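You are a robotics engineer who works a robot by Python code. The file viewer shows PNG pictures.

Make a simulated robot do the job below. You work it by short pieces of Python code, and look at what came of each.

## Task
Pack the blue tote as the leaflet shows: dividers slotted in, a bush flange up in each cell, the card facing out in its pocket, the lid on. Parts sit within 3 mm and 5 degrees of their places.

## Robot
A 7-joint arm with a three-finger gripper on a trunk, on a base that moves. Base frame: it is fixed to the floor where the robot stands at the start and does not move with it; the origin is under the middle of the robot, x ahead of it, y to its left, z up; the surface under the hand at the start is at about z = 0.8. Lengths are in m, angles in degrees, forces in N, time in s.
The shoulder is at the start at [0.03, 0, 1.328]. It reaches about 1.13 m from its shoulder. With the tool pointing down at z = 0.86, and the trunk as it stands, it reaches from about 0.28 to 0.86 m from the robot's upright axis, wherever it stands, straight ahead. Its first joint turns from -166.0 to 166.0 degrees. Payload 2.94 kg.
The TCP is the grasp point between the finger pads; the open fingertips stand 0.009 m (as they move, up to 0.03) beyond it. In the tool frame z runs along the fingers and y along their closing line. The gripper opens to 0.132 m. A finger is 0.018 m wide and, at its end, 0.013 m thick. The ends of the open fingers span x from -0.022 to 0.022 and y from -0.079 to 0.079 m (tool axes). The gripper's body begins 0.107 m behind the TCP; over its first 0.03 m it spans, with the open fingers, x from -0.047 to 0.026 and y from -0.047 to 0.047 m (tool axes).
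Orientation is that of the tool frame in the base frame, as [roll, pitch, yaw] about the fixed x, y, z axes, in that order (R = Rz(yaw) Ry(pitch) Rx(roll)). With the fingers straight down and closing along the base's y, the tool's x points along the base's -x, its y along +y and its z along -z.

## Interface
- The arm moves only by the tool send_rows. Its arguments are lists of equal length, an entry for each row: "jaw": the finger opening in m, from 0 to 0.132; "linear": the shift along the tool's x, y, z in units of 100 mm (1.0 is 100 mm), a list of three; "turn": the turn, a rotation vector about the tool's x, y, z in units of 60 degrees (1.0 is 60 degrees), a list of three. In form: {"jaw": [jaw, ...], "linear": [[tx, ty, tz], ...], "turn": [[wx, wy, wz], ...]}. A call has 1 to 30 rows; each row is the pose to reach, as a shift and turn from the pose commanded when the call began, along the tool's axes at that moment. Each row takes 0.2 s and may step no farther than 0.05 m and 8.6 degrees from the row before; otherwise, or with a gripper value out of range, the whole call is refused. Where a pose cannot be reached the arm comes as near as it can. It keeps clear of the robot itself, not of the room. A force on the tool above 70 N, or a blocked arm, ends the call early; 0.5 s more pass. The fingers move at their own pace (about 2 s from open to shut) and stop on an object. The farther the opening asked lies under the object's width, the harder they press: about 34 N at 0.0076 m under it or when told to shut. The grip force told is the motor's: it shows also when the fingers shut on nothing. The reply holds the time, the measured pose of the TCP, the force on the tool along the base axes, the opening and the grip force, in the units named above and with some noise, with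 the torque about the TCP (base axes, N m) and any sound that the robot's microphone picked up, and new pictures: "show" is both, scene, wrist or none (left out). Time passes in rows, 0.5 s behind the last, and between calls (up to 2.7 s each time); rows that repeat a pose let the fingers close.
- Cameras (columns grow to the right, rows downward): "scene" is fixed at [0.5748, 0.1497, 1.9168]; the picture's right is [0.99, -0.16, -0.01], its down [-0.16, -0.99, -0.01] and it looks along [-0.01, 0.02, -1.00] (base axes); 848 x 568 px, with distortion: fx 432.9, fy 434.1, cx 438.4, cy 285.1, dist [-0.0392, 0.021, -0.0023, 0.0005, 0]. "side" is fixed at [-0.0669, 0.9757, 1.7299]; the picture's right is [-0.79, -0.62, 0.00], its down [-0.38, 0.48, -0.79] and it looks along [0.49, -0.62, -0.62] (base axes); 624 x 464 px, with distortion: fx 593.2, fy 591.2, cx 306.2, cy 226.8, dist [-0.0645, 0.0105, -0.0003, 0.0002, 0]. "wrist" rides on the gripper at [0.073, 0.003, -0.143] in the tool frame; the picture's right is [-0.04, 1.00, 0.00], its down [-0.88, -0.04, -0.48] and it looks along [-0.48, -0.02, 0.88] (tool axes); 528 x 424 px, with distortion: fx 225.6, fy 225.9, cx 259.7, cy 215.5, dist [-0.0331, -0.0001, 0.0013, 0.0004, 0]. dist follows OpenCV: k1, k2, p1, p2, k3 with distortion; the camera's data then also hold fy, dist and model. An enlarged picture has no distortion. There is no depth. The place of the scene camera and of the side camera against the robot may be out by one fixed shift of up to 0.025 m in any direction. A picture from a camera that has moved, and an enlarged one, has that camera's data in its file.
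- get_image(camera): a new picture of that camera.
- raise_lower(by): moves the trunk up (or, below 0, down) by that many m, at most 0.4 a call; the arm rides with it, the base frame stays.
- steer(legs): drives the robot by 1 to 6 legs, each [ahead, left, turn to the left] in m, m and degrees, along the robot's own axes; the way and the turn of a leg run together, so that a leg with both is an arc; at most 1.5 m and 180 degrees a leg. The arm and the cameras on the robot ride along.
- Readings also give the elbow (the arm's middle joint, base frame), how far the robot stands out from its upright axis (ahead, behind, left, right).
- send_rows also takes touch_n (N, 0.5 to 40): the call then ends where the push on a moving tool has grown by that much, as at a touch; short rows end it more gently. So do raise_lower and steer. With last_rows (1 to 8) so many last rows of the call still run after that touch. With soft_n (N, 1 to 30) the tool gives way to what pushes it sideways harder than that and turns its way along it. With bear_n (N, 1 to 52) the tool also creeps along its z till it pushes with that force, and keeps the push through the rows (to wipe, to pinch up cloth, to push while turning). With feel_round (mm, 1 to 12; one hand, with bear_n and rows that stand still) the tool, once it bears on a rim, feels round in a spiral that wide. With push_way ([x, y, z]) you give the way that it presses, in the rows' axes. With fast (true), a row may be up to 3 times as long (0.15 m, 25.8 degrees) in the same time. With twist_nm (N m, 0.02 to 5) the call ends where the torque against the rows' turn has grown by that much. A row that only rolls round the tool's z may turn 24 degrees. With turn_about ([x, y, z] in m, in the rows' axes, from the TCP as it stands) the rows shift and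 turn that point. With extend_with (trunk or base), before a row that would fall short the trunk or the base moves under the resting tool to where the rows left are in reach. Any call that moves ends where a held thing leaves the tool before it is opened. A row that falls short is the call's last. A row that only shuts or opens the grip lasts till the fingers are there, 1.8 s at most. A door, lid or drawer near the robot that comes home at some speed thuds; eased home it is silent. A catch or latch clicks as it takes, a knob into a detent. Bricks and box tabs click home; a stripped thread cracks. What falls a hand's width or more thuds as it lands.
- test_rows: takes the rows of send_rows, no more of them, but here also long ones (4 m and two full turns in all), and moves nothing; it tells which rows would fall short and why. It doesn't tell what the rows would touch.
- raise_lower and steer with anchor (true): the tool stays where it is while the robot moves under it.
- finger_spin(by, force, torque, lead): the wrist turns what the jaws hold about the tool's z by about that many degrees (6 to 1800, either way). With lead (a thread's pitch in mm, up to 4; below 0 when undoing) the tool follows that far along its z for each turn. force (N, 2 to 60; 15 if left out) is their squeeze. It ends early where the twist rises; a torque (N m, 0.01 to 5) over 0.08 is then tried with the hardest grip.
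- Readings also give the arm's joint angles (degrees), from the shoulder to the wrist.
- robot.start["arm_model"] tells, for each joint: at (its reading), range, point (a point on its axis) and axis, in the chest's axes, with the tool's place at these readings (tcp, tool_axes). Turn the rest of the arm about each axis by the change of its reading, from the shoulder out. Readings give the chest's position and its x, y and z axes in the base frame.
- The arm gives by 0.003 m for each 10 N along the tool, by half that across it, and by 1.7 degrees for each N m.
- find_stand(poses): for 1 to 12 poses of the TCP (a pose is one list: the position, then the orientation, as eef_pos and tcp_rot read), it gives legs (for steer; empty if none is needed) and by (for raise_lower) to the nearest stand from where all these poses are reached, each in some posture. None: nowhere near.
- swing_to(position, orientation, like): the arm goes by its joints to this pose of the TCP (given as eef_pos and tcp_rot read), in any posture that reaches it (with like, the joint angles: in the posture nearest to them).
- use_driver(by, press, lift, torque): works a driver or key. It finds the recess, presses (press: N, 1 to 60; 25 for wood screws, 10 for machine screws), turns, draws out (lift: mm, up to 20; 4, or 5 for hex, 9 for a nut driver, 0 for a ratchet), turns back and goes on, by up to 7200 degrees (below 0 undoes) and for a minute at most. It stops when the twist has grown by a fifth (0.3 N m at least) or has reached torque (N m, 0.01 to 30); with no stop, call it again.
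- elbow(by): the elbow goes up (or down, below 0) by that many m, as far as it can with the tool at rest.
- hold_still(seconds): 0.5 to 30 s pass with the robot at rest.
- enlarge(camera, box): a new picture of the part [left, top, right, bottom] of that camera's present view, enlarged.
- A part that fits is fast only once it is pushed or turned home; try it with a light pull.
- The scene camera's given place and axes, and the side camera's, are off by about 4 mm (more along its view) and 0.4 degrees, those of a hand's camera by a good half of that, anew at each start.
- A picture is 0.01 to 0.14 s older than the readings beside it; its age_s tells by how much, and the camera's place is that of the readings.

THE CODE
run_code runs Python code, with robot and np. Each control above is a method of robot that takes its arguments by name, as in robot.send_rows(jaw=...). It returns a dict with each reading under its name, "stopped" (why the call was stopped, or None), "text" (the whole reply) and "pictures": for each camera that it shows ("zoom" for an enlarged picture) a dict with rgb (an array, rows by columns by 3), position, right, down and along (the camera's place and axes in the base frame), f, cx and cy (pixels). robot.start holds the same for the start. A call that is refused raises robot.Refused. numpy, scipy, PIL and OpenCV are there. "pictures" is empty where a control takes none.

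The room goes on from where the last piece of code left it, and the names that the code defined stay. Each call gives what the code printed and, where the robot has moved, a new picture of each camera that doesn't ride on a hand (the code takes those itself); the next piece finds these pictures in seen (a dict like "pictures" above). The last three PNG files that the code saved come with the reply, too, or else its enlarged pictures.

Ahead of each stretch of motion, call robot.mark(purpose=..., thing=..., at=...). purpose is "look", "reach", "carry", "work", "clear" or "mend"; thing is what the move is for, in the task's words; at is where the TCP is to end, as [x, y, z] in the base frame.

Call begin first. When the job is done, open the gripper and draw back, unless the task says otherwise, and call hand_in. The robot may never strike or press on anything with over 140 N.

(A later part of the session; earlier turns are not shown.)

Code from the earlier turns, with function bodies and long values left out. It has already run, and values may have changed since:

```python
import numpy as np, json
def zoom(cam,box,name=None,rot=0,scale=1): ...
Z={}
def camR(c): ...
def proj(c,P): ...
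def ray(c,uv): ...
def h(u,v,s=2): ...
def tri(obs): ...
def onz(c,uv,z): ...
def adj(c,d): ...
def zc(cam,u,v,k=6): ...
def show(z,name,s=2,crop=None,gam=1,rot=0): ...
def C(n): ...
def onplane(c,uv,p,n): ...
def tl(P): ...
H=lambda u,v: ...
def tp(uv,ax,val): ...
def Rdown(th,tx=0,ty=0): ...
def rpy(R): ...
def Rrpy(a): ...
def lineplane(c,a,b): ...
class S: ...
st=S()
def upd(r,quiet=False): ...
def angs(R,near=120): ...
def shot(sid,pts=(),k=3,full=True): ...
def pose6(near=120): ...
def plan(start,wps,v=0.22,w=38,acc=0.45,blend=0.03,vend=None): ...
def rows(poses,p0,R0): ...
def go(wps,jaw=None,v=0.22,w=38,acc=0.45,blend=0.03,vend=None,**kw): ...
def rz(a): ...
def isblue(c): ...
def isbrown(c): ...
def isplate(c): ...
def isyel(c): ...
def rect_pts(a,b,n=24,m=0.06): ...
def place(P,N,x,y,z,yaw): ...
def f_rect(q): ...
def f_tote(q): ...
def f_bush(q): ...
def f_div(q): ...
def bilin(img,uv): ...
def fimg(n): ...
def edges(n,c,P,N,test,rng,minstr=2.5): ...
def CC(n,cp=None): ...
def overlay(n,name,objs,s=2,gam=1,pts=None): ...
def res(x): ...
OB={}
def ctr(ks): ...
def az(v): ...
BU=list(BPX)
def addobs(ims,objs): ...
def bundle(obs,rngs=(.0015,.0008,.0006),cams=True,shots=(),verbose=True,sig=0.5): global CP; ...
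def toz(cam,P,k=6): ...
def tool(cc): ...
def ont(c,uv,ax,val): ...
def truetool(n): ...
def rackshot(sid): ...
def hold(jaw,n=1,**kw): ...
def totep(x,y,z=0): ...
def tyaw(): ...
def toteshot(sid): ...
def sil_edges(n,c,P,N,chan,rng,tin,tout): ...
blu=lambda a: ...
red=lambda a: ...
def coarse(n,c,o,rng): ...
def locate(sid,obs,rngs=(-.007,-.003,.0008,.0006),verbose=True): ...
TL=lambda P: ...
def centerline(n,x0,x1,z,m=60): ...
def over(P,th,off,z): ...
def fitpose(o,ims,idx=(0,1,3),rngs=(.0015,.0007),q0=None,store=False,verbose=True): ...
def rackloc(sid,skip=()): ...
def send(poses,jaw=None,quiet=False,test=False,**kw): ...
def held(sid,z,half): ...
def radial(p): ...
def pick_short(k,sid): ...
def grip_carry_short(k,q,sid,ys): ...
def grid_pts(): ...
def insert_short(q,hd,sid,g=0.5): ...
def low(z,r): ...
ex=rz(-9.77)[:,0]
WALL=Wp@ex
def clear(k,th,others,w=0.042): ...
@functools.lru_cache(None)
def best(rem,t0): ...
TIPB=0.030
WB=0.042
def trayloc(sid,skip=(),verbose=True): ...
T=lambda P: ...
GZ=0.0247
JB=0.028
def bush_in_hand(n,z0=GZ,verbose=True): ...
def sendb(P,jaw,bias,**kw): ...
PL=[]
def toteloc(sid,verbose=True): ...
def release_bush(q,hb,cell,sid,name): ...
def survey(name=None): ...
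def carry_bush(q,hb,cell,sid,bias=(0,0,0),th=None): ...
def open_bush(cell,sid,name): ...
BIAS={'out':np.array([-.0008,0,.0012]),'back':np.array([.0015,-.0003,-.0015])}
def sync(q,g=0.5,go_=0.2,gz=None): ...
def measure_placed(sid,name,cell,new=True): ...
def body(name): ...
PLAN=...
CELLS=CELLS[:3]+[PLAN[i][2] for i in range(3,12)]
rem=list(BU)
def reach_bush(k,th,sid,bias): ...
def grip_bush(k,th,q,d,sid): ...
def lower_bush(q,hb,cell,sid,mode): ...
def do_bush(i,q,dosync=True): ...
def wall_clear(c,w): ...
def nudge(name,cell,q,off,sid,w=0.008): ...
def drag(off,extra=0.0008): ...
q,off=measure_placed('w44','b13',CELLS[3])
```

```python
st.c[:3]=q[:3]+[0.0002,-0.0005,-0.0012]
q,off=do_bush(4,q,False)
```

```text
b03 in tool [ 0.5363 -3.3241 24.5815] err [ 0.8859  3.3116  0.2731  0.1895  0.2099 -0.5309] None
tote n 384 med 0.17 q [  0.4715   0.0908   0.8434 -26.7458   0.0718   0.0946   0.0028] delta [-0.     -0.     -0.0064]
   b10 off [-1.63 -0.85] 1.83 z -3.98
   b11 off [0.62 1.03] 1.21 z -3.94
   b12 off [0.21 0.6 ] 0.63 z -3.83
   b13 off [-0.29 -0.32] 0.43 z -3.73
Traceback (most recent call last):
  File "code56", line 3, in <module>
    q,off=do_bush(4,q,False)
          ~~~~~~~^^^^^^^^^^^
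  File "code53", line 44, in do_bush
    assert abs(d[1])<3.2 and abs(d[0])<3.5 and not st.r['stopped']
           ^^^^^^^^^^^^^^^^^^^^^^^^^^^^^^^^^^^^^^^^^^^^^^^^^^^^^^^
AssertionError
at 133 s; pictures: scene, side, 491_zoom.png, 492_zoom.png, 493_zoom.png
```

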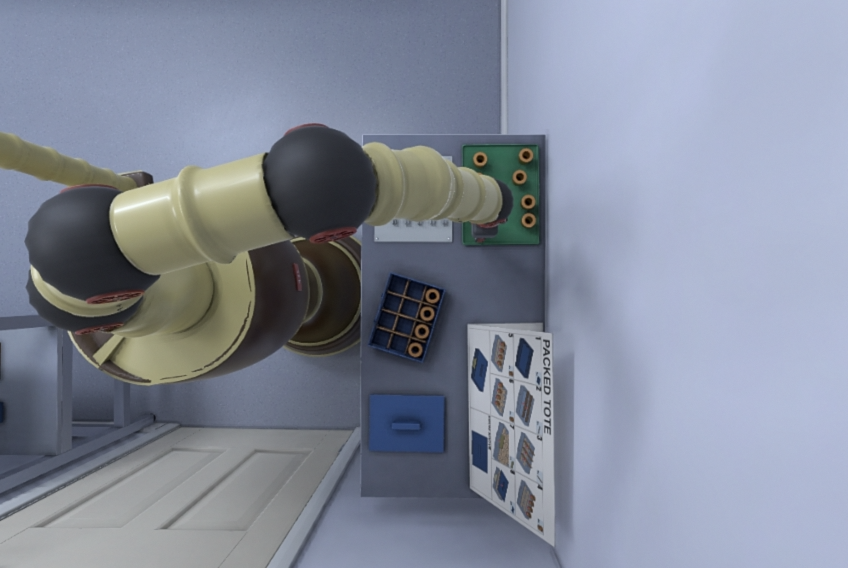

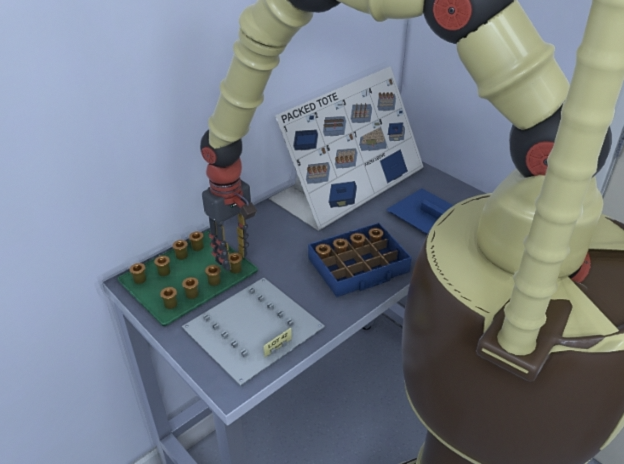

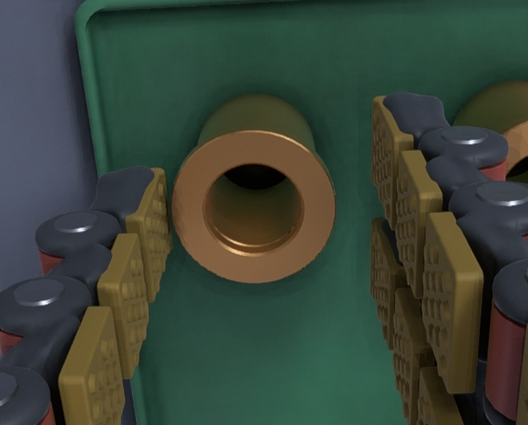

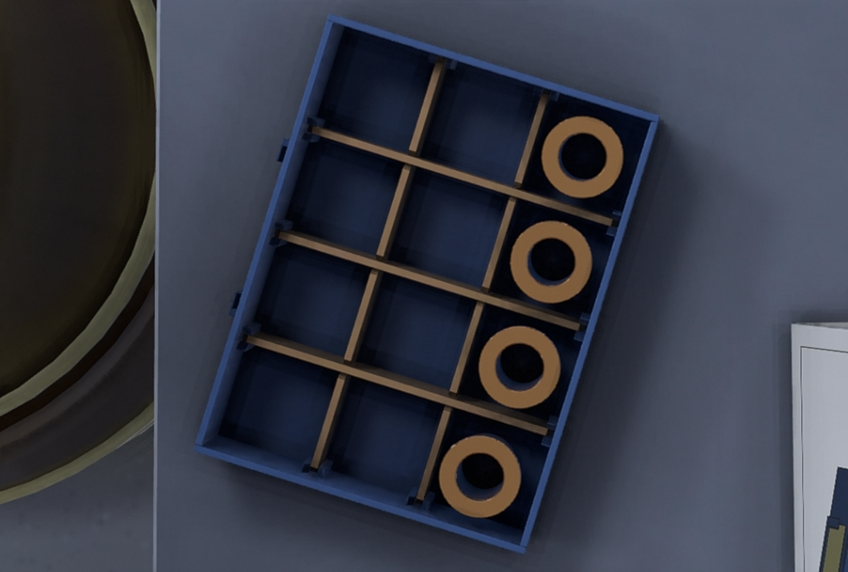

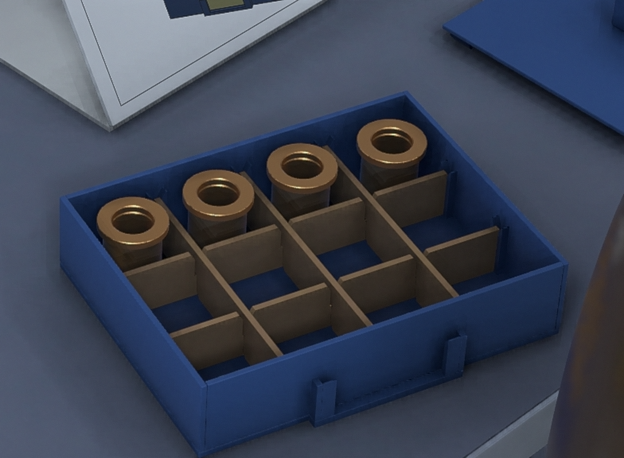

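```python
BIAS['out']-=0.2*np.array([0.0009,0.0033,0.0003]); print(BIAS)
k,th,cell,th2,mode=PLAN[4]; s='w104'
p,R=truetool('w104r_0'); q=np.r_[p,angs(R,170)]; d=(OB[k]['q'][:3]-p)@R*1000
q,hb=grip_bush(k,th,q,d,s+'g')
q,hb=carry_bush(q,hb,cell,s+'c',BIAS['back'],th2); BIAS['back']+=0.3*(q-st.c)[:3]
assert not st.r['stopped'] and hb[2]<0.0265
q=lower_bush(q,hb,cell,s+'l',mode)
q,off=open_bush(cell,s+'o',k)
overlay(s+'o_4','b.png',PL+['tote'],s=1.5)
```

```text
{'out': array([-0.0002,  0.0001,  0.0014]), 'back': array([ 0.0008, -0.0006, -0.0012])}
b03 in tool [ 0.2391 -0.6637 23.5949]
bush in hand [ 0.192   0.3246 23.8381] n 48 med 0.21
w 0.0332 gf 19.3
bush in hand [ 0.1101  0.3716 24.0359] n 47 med 0.25
bush in tote [ -2.1881 -24.057   10.5394] err [-2.7588  0.0725 -0.426  -0.1409 -0.1775 -0.5356] None
before opening [  0.6976 -21.9357  -4.3089] off [0.6976 1.0643] tips -10.27 F [0.1, 0.8, -0.2] True
bush landed [  0.4952 -21.7298  -3.9917] off [0.4952 1.2702] in tool [ 0.4702  0.9839 23.8952] []
at 143 s; pictures: scene, side, b.png
```

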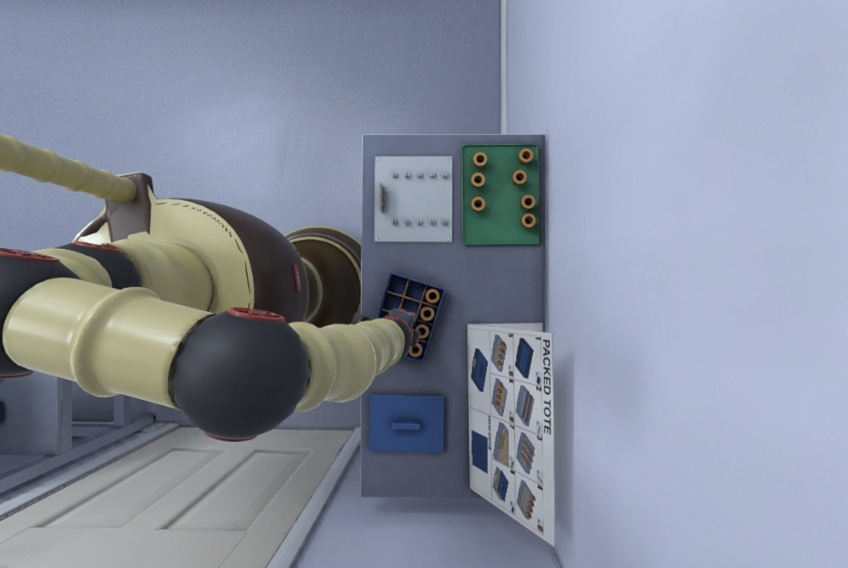

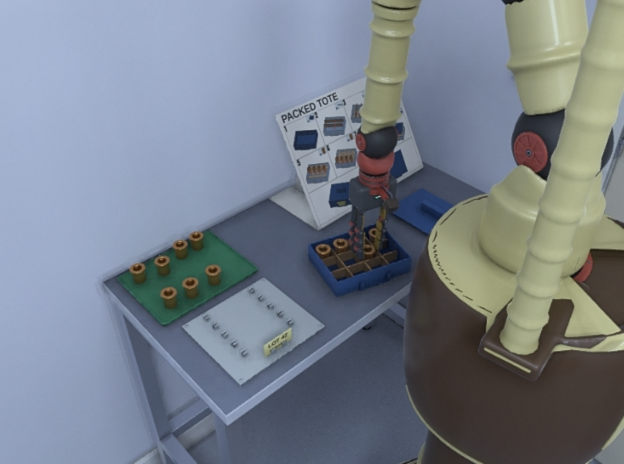

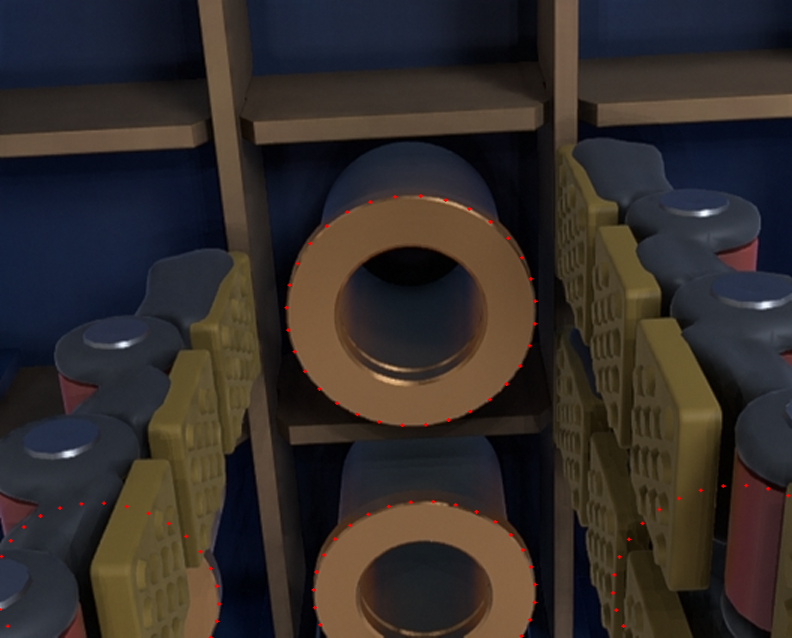

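```python
WP=0.046
def reach_bush(k,th,sid,bias):
    B=OB[k]['q']; tgt=np.r_[B[:2],B[2]+GZ-0.0004,th,0,0]
    up=st.c.copy(); up[2]=0.905; mid=tgt.copy(); mid[2]=0.905
    robot.mark(purpose='reach',thing='bush',at=[float(x) for x in tgt[:3]])
    P=plan(st.c,[up,mid,tgt],blend=[(0.018,0.06),(0.06,0.022)],acc=0.3,vend=0.08,w=41)
    sendb(P,[st.jaw]*3+[WP]*(len(P)-3),bias,quiet=True)
    q=trayloc(sid,verbose=False); d=(B[:3]-q[:3])@Rdown(*q[3:])*1000; print(k,'in tool',d,'err',(q-st.c)*[1e3,1e3,1e3,1,1,1],st.r['stopped'])
    return q,d
def grip_bush(k,th,q,d,sid):
    B=OB[k]['q']
    for it in range(2):
        if abs(d[0])<1.4 and abs(d[1])<1.8 and 22.5<d[2]<25.6: break
        sync(q,0.5,gz=0.85); tgt=np.r_[B[:2],B[2]+GZ-0.0003,th,0,0]
        send(plan(st.c,[tgt],v=0.03,acc=0.08),None,quiet=True)
        q=trayloc(sid+'a',verbose=False); d=(B[:3]-q[:3])@Rdown(*q[3:])*1000; print(k,'in tool',d)
    hold(JB,quiet=True)
    if st.r['grip_force']<12: hold(JB,quiet=True)
    q=trayloc(sid+'b',skip=[k],verbose=False); hb=bush_in_hand(sid+'b_3',d[2]/1000); print('w',st.r['grip_width'],'gf',st.r['grip_force'])
    assert 0.031<st.r['grip_width']<0.035 and st.r['grip_force']>12 and hb[2]<0.0262
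    BU.remove(k); return q,hb
def do_bush(i,q,dosync=True):
    k,th,cell,th2,mode=PLAN[i]; s=f'w{100+i}'
    if dosync: sync(q,0.6)
    q,d=reach_bush(k,th,s+'r',BIAS['out']); BIAS['out']+=0.25*(q-st.c)[:3]
    survey()
    assert abs(d[1])<5 and abs(d[0])<4 and not st.r['stopped']
    q,hb=grip_bush(k,th,q,d,s+'g')
    q,hb=carry_bush(q,hb,cell,s+'c',BIAS['back'],th2); BIAS['back']+=0.25*(q-st.c)[:3]
    assert not st.r['stopped'] and hb[2]<0.0265
    q=lower_bush(q,hb,cell,s+'l',mode); st.q=q; st.hb=hb
    if mode=='low': assert TL(q[:3])[2]-30>-3.6
    q,off=open_bush(cell,s+'o',k)
    overlay(s+'o_4','b.png',PL+['tote'],s=1.5)
    return q,off
q,off=do_bush(5,q)
```

```text
b02 in tool [-0.8381  1.0467 22.6553] err [-1.0893 -0.8648 -1.6477  0.0107  0.0151 -0.2142] None
tote n 384 med 0.18 q [  0.4715   0.0908   0.8434 -26.7474   0.0718   0.0946   0.0028] delta [ 0.      0.     -0.0016]
   b10 off [-1.62 -0.86] 1.83 z -3.96
   b11 off [0.62 1.03] 1.21 z -3.95
   b12 off [0.21 0.59] 0.63 z -3.84
   b13 off [-0.29 -0.32] 0.43 z -3.73
   b03 off [0.48 1.32] 1.41 z -3.84
bush in hand [-0.9414  0.2769 22.9332] n 48 med 0.22
w 0.0332 gf 19.6
bush in hand [-1.1186  0.2746 23.2591] n 48 med 0.32
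bush in tote [-0.5738 23.2126 12.1691] err [-0.6784  0.467   0.4258  0.08    0.2421 -0.1628] None
before opening [ 0.0087 23.6857 -4.1944] off [0.0087 0.6857] tips -10.94 F [-0.2, 0.5, -1.1] True
bush landed [-0.0525 23.1509 -3.9806] off [-0.0525  0.1509] in tool [-1.2005  0.5851 23.2617] []
at 156 s; pictures: scene, side, b.png
```

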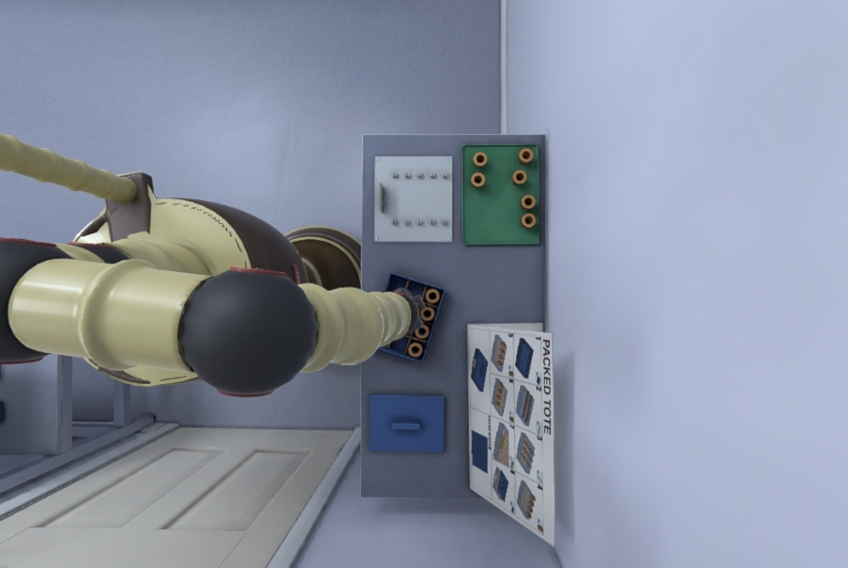

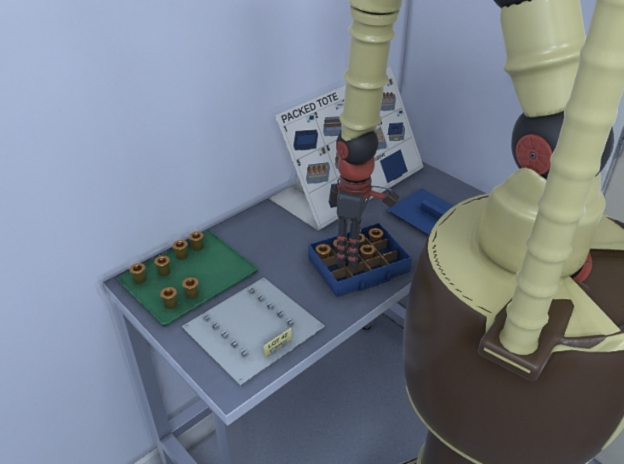

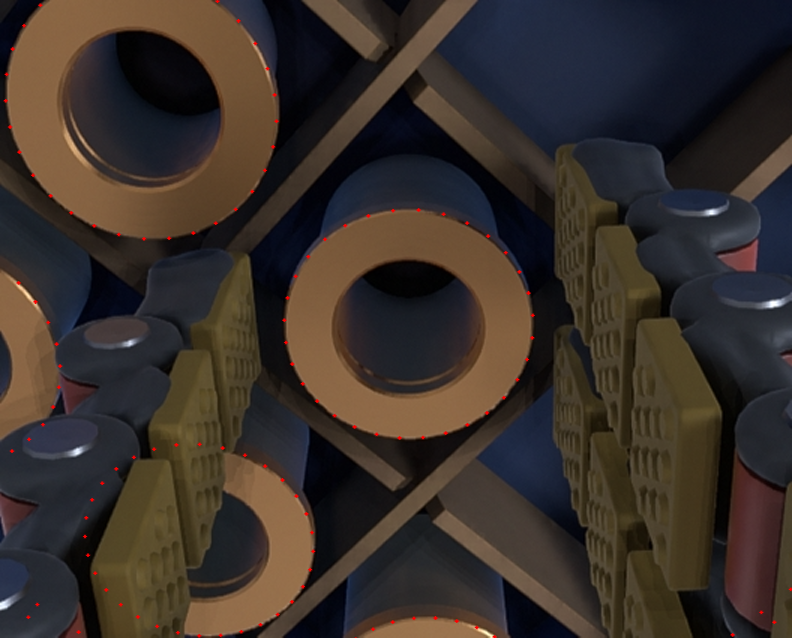

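```python
for i in(6,7,8,9):
    c=np.r_[totep(*PLAN[i][2]),PLAN[i][3],0,0]; print(i,round(wall_clear(c,.0335),1),round(wall_clear(c,.042),1))
q,off=do_bush(6,q)
```

```text
6 4.9 4.6
7 5.1 4.3
8 5.1 4.3
9 5.1 4.3
b01 in tool [-0.9163 -0.6214 24.6895] err [ 0.4545  0.8969  0.3938  0.1897 -0.5655 -0.0361] None
tote n 384 med 0.17 q [  0.4715   0.0908   0.8434 -26.7478   0.0718   0.0946   0.0028] delta [ 0.      0.     -0.0004]
   b10 off [-1.62 -0.84] 1.83 z -3.96
   b11 off [0.62 1.05] 1.22 z -3.87
   b12 off [0.21 0.59] 0.63 z -3.86
   b13 off [-0.29 -0.33] 0.44 z -3.75
   b03 off [0.48 1.33] 1.41 z -3.84
   b02 off [-0.1   0.12] 0.15 z -3.79
bush in hand [-0.1079  0.2993 25.2736] n 47 med 0.15
w 0.0331 gf 19.8
bush in hand [-0.0121  0.2679 24.9716] n 48 med 0.2
bush in tote [  1.8312 -67.1405  11.0454] err [ 2.435   0.9561  1.0146 -0.1858 -0.387   0.1982] None
before opening [ -0.551  -68.9798   2.3884] off [-0.551   0.3202] tips -2.64 F [-0.5, 0.1, 0.0] False
bush landed [ -0.1246 -67.7625  -3.7501] off [-0.1246  1.5375] in tool [ 1.4564  1.3791 31.1982] []
at 169 s; pictures: scene, side, b.png
```

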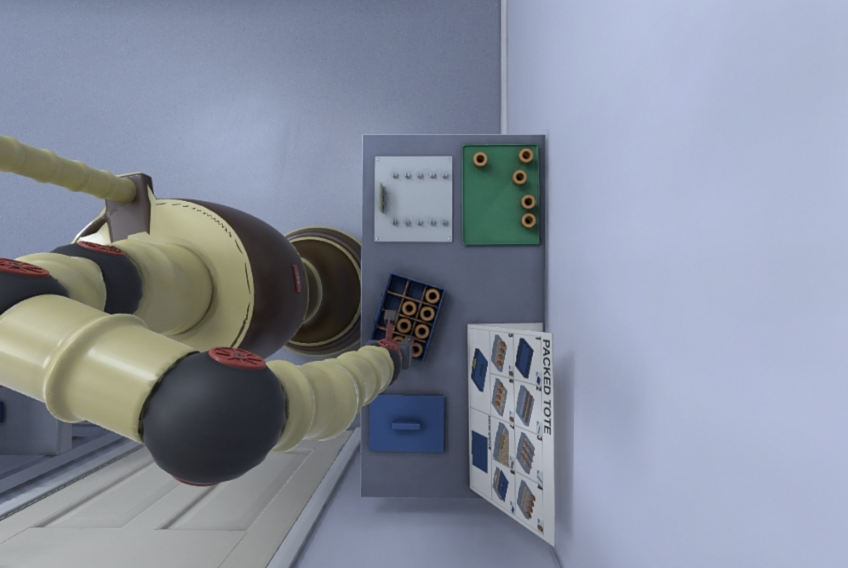

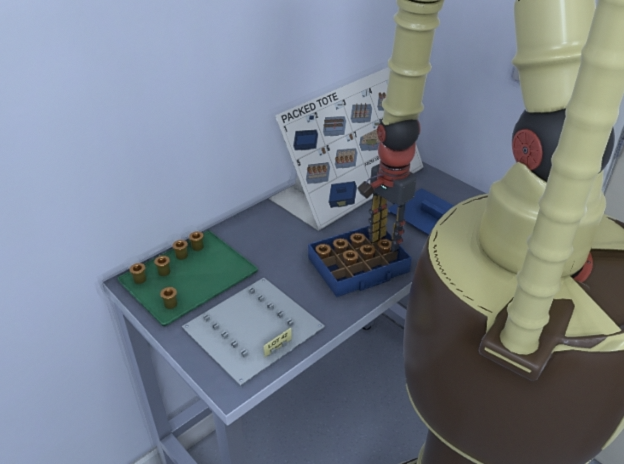

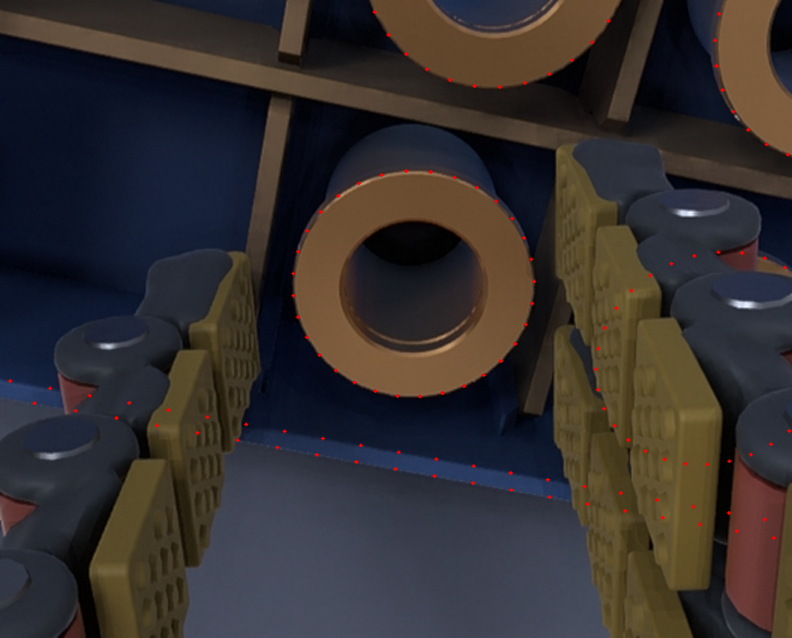

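```python
def lower_bush(q,hb,cell,sid,mode):
    zr=OB['tote']['q'][2]; z={'rim':zr+TIPB+0.0014,'low':zr-0.004+TIPB+0.0016,'down':zr-0.004+hb[2]-0.0006}[mode]
    drift={'rim':np.array([.0003,.0012,0]),'low':np.array([.0003,.0007,0]),'down':np.zeros(3)}[mode]
    for it in range(3):
        sync(q,0.5 if it==0 else 0.6,gz=0.7); tgt=over(totep(*cell),st.c[3],(hb+drift)[:2],z)
        robot.mark(purpose='carry',thing='bush',at=[float(x) for x in tgt[:3]])
        kw=dict(touch_n=4) if mode=='down' else {}
        send(plan(st.c,[tgt],v=0.024,acc=0.08),JB,quiet=True,**kw)
        q=toteloc(sid,verbose=False); l=TL(q[:3]+Rdown(*q[3:])@(hb+drift)); off=l[:2]-np.array(cell)*1000; print('before opening',l,'off',off,'tips',round(TL(q[:3])[2]-30,2),'F',st.r['force'],bool(st.r['stopped']))
        if np.linalg.norm(off)<(1.6 if mode=='down' else 1.3) and q[2]<z+0.002: break
    return q
q,off=do_bush(7,q)
```

```text
b00 in tool [ 0.0105  0.1172 23.469 ] err [-0.3256  0.0382 -0.833  -0.2087 -0.5128  0.0235] None
tote n 384 med 0.17 q [  0.4715   0.0908   0.8434 -26.7482   0.0718   0.0946   0.0028] delta [-0.     -0.     -0.0004]
   b10 off [-1.62 -0.85] 1.83 z -3.94
   b11 off [0.62 1.03] 1.2 z -3.95
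   b12 off [0.22 0.6 ] 0.64 z -3.82
   b13 off [-0.29 -0.32] 0.43 z -3.75
   b03 off [0.48 1.31] 1.39 z -3.84
   b02 off [-0.1   0.12] 0.15 z -3.8
   b01 off [-0.2   1.51] 1.53 z -3.87
bush in hand [-0.1319  0.2876 23.7258] n 48 med 0.13
w 0.0333 gf 19.3
bush in hand [-0.1749  0.3129 23.8726] n 48 med 0.22
bush in tote [ 1.2201 68.8432 10.9402] err [ 0.705  -0.8795 -0.1893  0.1506 -0.3826  0.2494] None
before opening [ 1.2078 69.8294  4.0684] off [1.2078 0.5294] tips -2.07 F [0.9, -0.1, 0.2] False
before opening [ 0.3761 69.0406  4.2228] off [ 0.3761 -0.2594] tips -1.91 F [-0.4, 0.0, -1.0] False
bush landed [ 2.8586 69.4888 -4.4233] off [2.8586 0.1888] in tool [ 0.7712  3.8965 31.6528] []
at 182 s; pictures: scene, side, b.png
```

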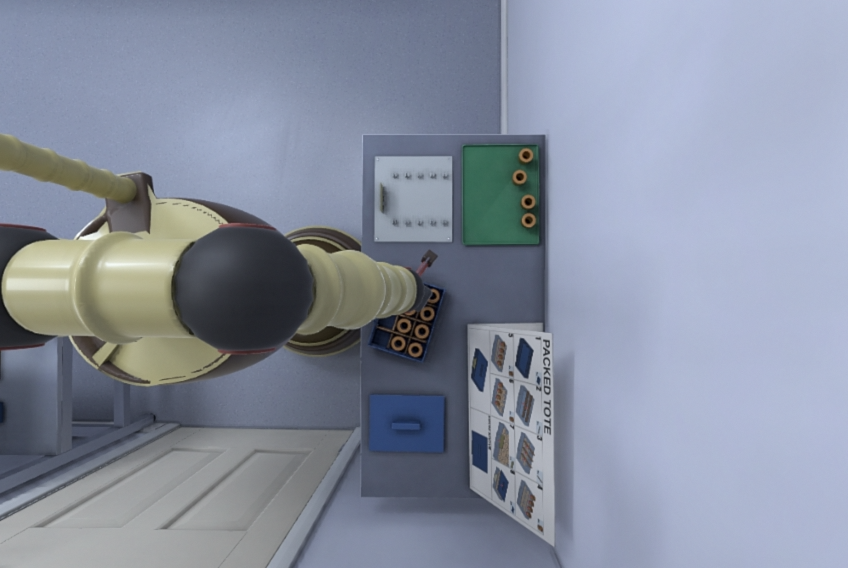

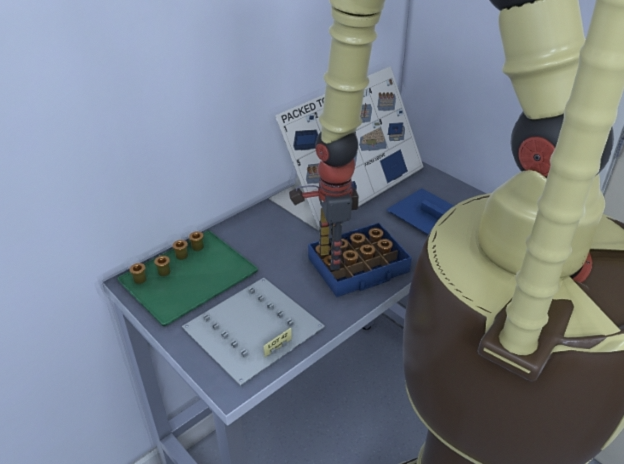

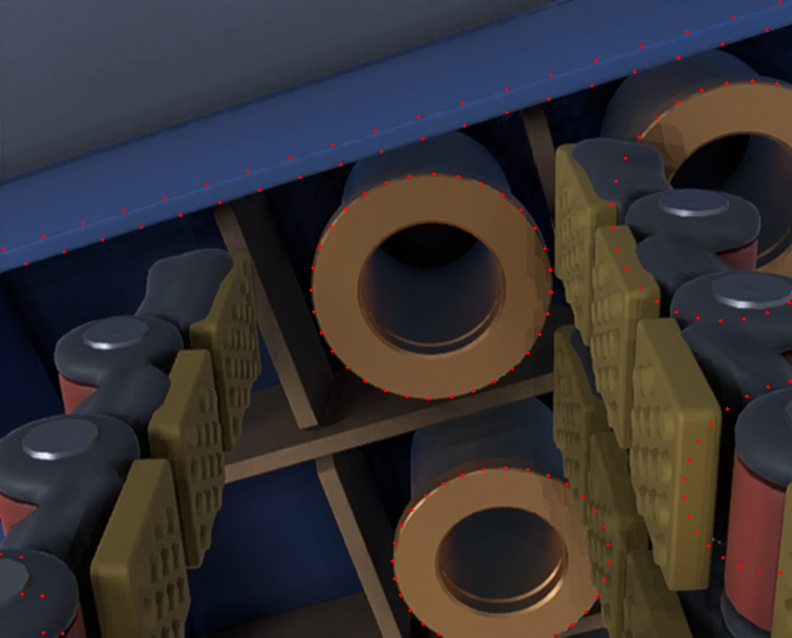

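```python
off0=off.copy()
q,off=nudge('b00',CELLS[7],q,off,'w45',w=0.012)
print('wall gap',wall_clear(q,0.012),'tips',TL(q[:3])[2]-28.1)
assert np.linalg.norm(off-off0)<1.2 and TL(q[:3])[2]<26
drag((off+off0)/2,extra=0.0005)
q,off=measure_placed('w46','b00',CELLS[7]); fitpose('tote',['si_x'])
overlay('w46_4','b.png',PL+['tote'],s=2,gam=.6,pts=body('b00'))
```

```text
nudge offset (np.float64(0.0), np.float64(0.0)) wall gap 2.067952640243888
touch True [0.0, -0.4, 2.4]
b00 n 27 med 0.33 q [0.5052 0.1522 0.8394 0.0169] delta [-0.      0.0006]
b00 at [ 2.5339 70.0292 -4.    ] off [2.5339 0.7292] tool [ 3.3673 69.8163 24.5972]
wall gap 1.7199773707609154 tips -3.502784611978047
t 186.9 p [0.5034, 0.151, 0.869] ang [48.5 -0.5  0.3] F [0.9, -1.6, 3.4] T [-0.04, -0.05, 0.04] w 0.0115 gf 0.0 stop None ["joints allow a turn about the tool's z of: [50.0, -290.0]"]
b00 n 27 med 0.23 q [0.5042 0.1525 0.8394 0.0169] delta [-0.001   0.0004]
b00 at [ 1.4454 69.8745 -4.    ] off [1.4454 0.5745] tool [ 1.2864 69.8838 24.5993]
tote n 118 med 0.24 q [  0.4715   0.0907   0.8434 -26.7881   0.0718   0.0946   0.0028] delta [ 0.     -0.0001 -0.0399]
at 187 s; pictures: scene, side, b.png
```

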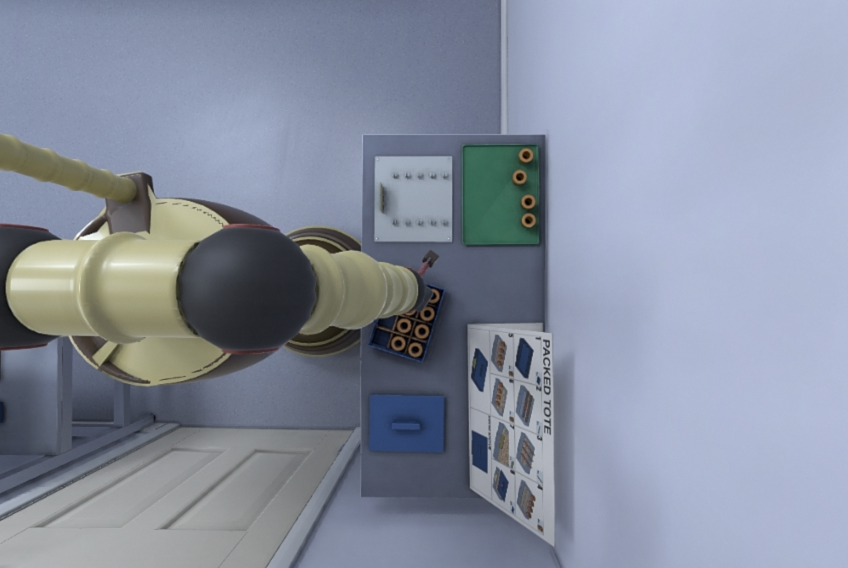

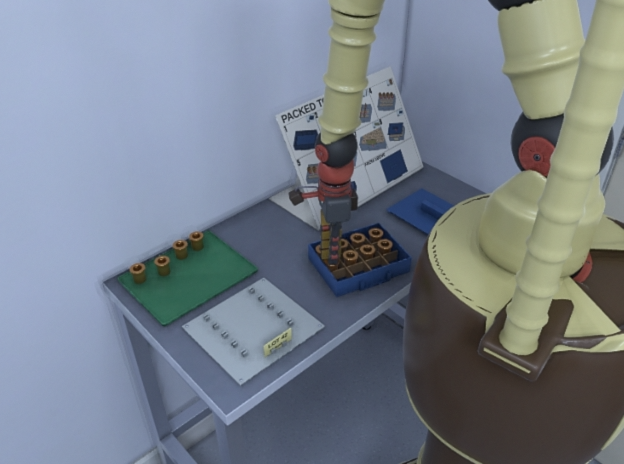

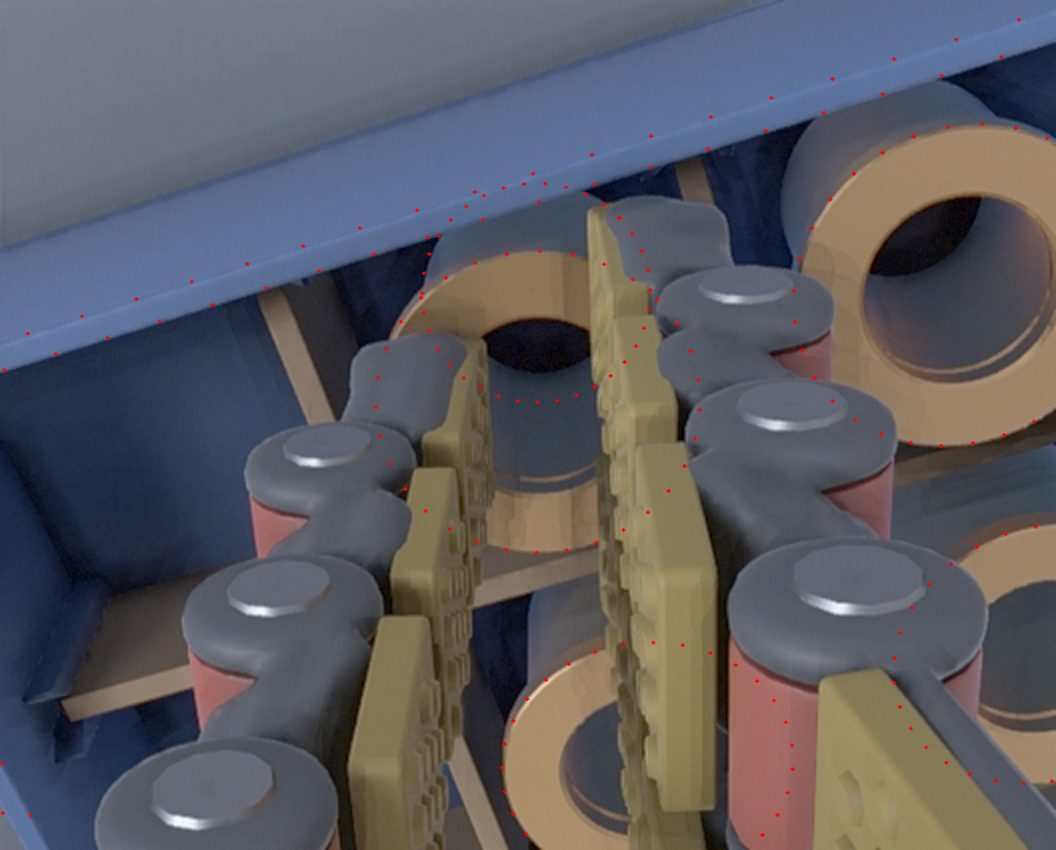

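```python
st.c[:3]=q[:3]+[-0.0003,0.0005,-0.001]
JB=0.031
def grip_bush(k,th,q,d,sid):
    B=OB[k]['q']
    for it in range(2):
        if abs(d[0])<1.4 and abs(d[1])<1.8 and 22.8<d[2]<25.6: break
        sync(q,0.5,gz=0.85); tgt=np.r_[B[:2],B[2]+GZ-0.0002,th,0,0]
        send(plan(st.c,[tgt],v=0.03,acc=0.08),None,quiet=True)
        q=trayloc(sid+'a',verbose=False); d=(B[:3]-q[:3])@Rdown(*q[3:])*1000; print(k,'in tool',d)
    hold(JB,quiet=True)
    q=trayloc(sid+'b',skip=[k],verbose=False); hb=bush_in_hand(sid+'b_3',d[2]/1000); print('w',st.r['grip_width'],'gf',st.r['grip_force']); st.q=q; st.hb=hb
    assert 0.031<st.r['grip_width']<0.035 and st.r['grip_force']>5 and hb[2]<0.0262
    BU.remove(k); return q,hb
q,off=do_bush(8,q,False)
```

```text
b21 in tool [ 1.3682  0.756  25.4111] err [-1.1653 -1.2958  1.0994  0.0036 -0.6584  0.0545] None
tote n 384 med 0.17 q [  0.4715   0.0908   0.8434 -26.7428   0.0718   0.0946   0.0028] delta [0.     0.     0.0054]
   b10 off [-1.63 -0.84] 1.83 z -3.97
   b11 off [0.62 1.03] 1.21 z -3.94
   b12 off [0.21 0.6 ] 0.64 z -3.84
   b13 off [-0.29 -0.32] 0.43 z -3.74
   b03 off [0.48 1.31] 1.39 z -3.85
   b02 off [-0.11  0.12] 0.16 z -3.78
   b01 off [-0.21  1.52] 1.53 z -3.87
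   b00 off [1.68 0.72] 1.83 z -3.75
bush in hand [ 1.2903  0.1674 25.2627] n 48 med 0.16
w 0.0335 gf 8.2
bush in hand [ 1.2352  0.1867 25.3418] n 48 med 0.22
bush in tote [-47.8676 -22.4962   9.0671] err [-1.5325  1.1992 -0.5826  0.1249 -0.4309 -0.5473] None
before opening [-46.5753 -22.8327  -3.9739] off [-0.2753  0.1673] tips -8.62 F [0.4, -0.2, -0.9] True
bush landed [-47.1037 -23.1916  -4.2527] off [-0.8037 -0.1916] in tool [ 1.0753  0.3074 25.3685] []
at 200 s; pictures: scene, side, b.png
```

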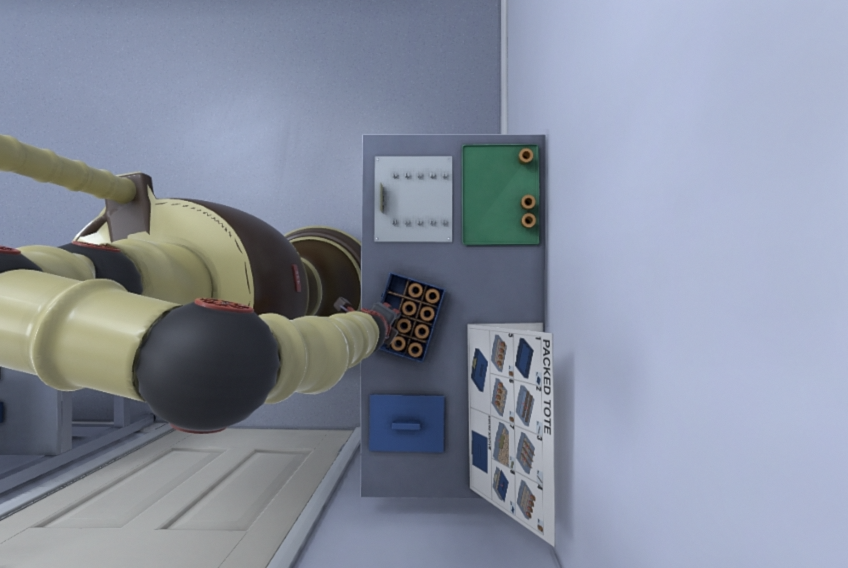

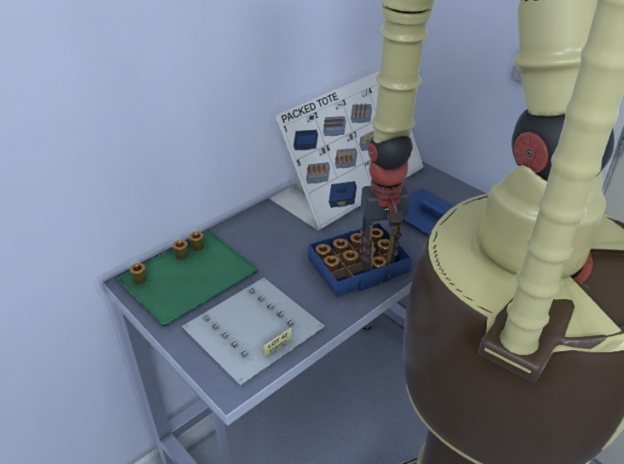

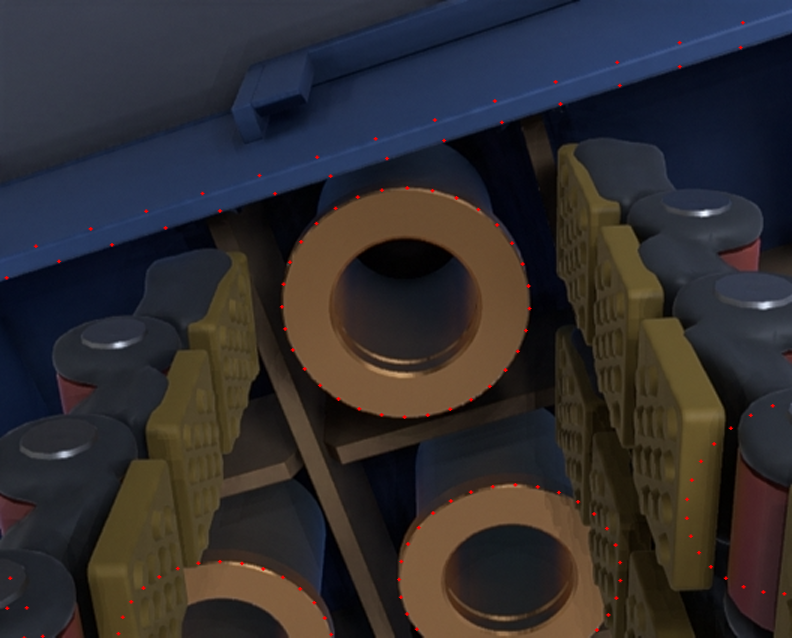

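```python
WB=0.036
def lower_bush(q,hb,cell,sid,mode):
    zr=OB['tote']['q'][2]; z={'rim':zr+TIPB+0.0012,'low':zr-0.004+TIPB+0.0016}[mode]
    drift=np.array([.0003,.0007,0])
    for it in range(3):
        sync(q,0.5 if it==0 else 0.6,gz=0.7); tgt=over(totep(*cell),st.c[3],(hb+drift)[:2],z)
        robot.mark(purpose='carry',thing='bush',at=[float(x) for x in tgt[:3]])
        send(plan(st.c,[tgt],v=0.024,acc=0.08),JB,quiet=True)
        q=toteloc(sid,verbose=False); l=TL(q[:3]+Rdown(*q[3:])@(hb+drift)); off=l[:2]-np.array(cell)*1000; print('before opening',l,'off',off,'tips',round(TL(q[:3])[2]-30,2),'F',st.r['force'],bool(st.r['stopped']))
        if np.linalg.norm(off)<1.3 and q[2]<z+0.002: break
    return q
k,th,cell,th2,mode=PLAN[9]; s='w109'; B=OB[k]['q']
print(go([np.r_[B[:2],0.94,th,0,0],np.r_[B[:2],0.864,th,0,0]],test=True))
sync(q,0.6)
q,d=reach_bush(k,th,s+'r',BIAS['out']); BIAS['out']+=0.25*(q-st.c)[:3]; survey(); print(st.r['joint angles'])
Z['sc_h']=toz('scene',q[:3]+[0,0,.17],3.5); Z['si_h']=toz('side',q[:3]+[0,0,.13],2.2)
wp=[ex*WALL+rz(-9.77)[:,1]*(q[:3]@rz(-9.77)[:,1]+dy)+[0,0,z] for z in(0.98,1.03,1.13) for dy in np.arange(-.06,.061,.005)]
overlay('sc_h','a.png',[],pts=wp); show(Z['si_h'],'b.png',2); overlay(s+'r_3','c.png',BU,s=1.5)
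```

```text
every row is in reach
b20 in tool [-0.9663  0.0027 26.0254] err [-0.1573  1.0138  1.7232  0.1602 -0.7166 -0.0124] None
tote n 384 med 0.17 q [  0.4715   0.0908   0.8434 -26.7433   0.0718   0.0946   0.0028] delta [ 0.     -0.     -0.0005]
   b10 off [-1.63 -0.84] 1.84 z -3.97
   b11 off [0.62 1.03] 1.2 z -3.95
   b12 off [0.2 0.6] 0.63 z -3.85
   b13 off [-0.3  -0.32] 0.44 z -3.74
   b03 off [0.48 1.31] 1.39 z -3.84
   b02 off [-0.11  0.12] 0.16 z -3.79
   b01 off [-0.21  1.53] 1.54 z -3.86
   b00 off [1.68 0.73] 1.83 z -3.75
   b21 off [-0.88 -0.12] 0.88 z -3.86
[-16.5, 67.7, 19.3, 44.6, -0.3, 47.6, 116.1]
at 205 s; pictures: scene, side, a.png, b.png, c.png
```

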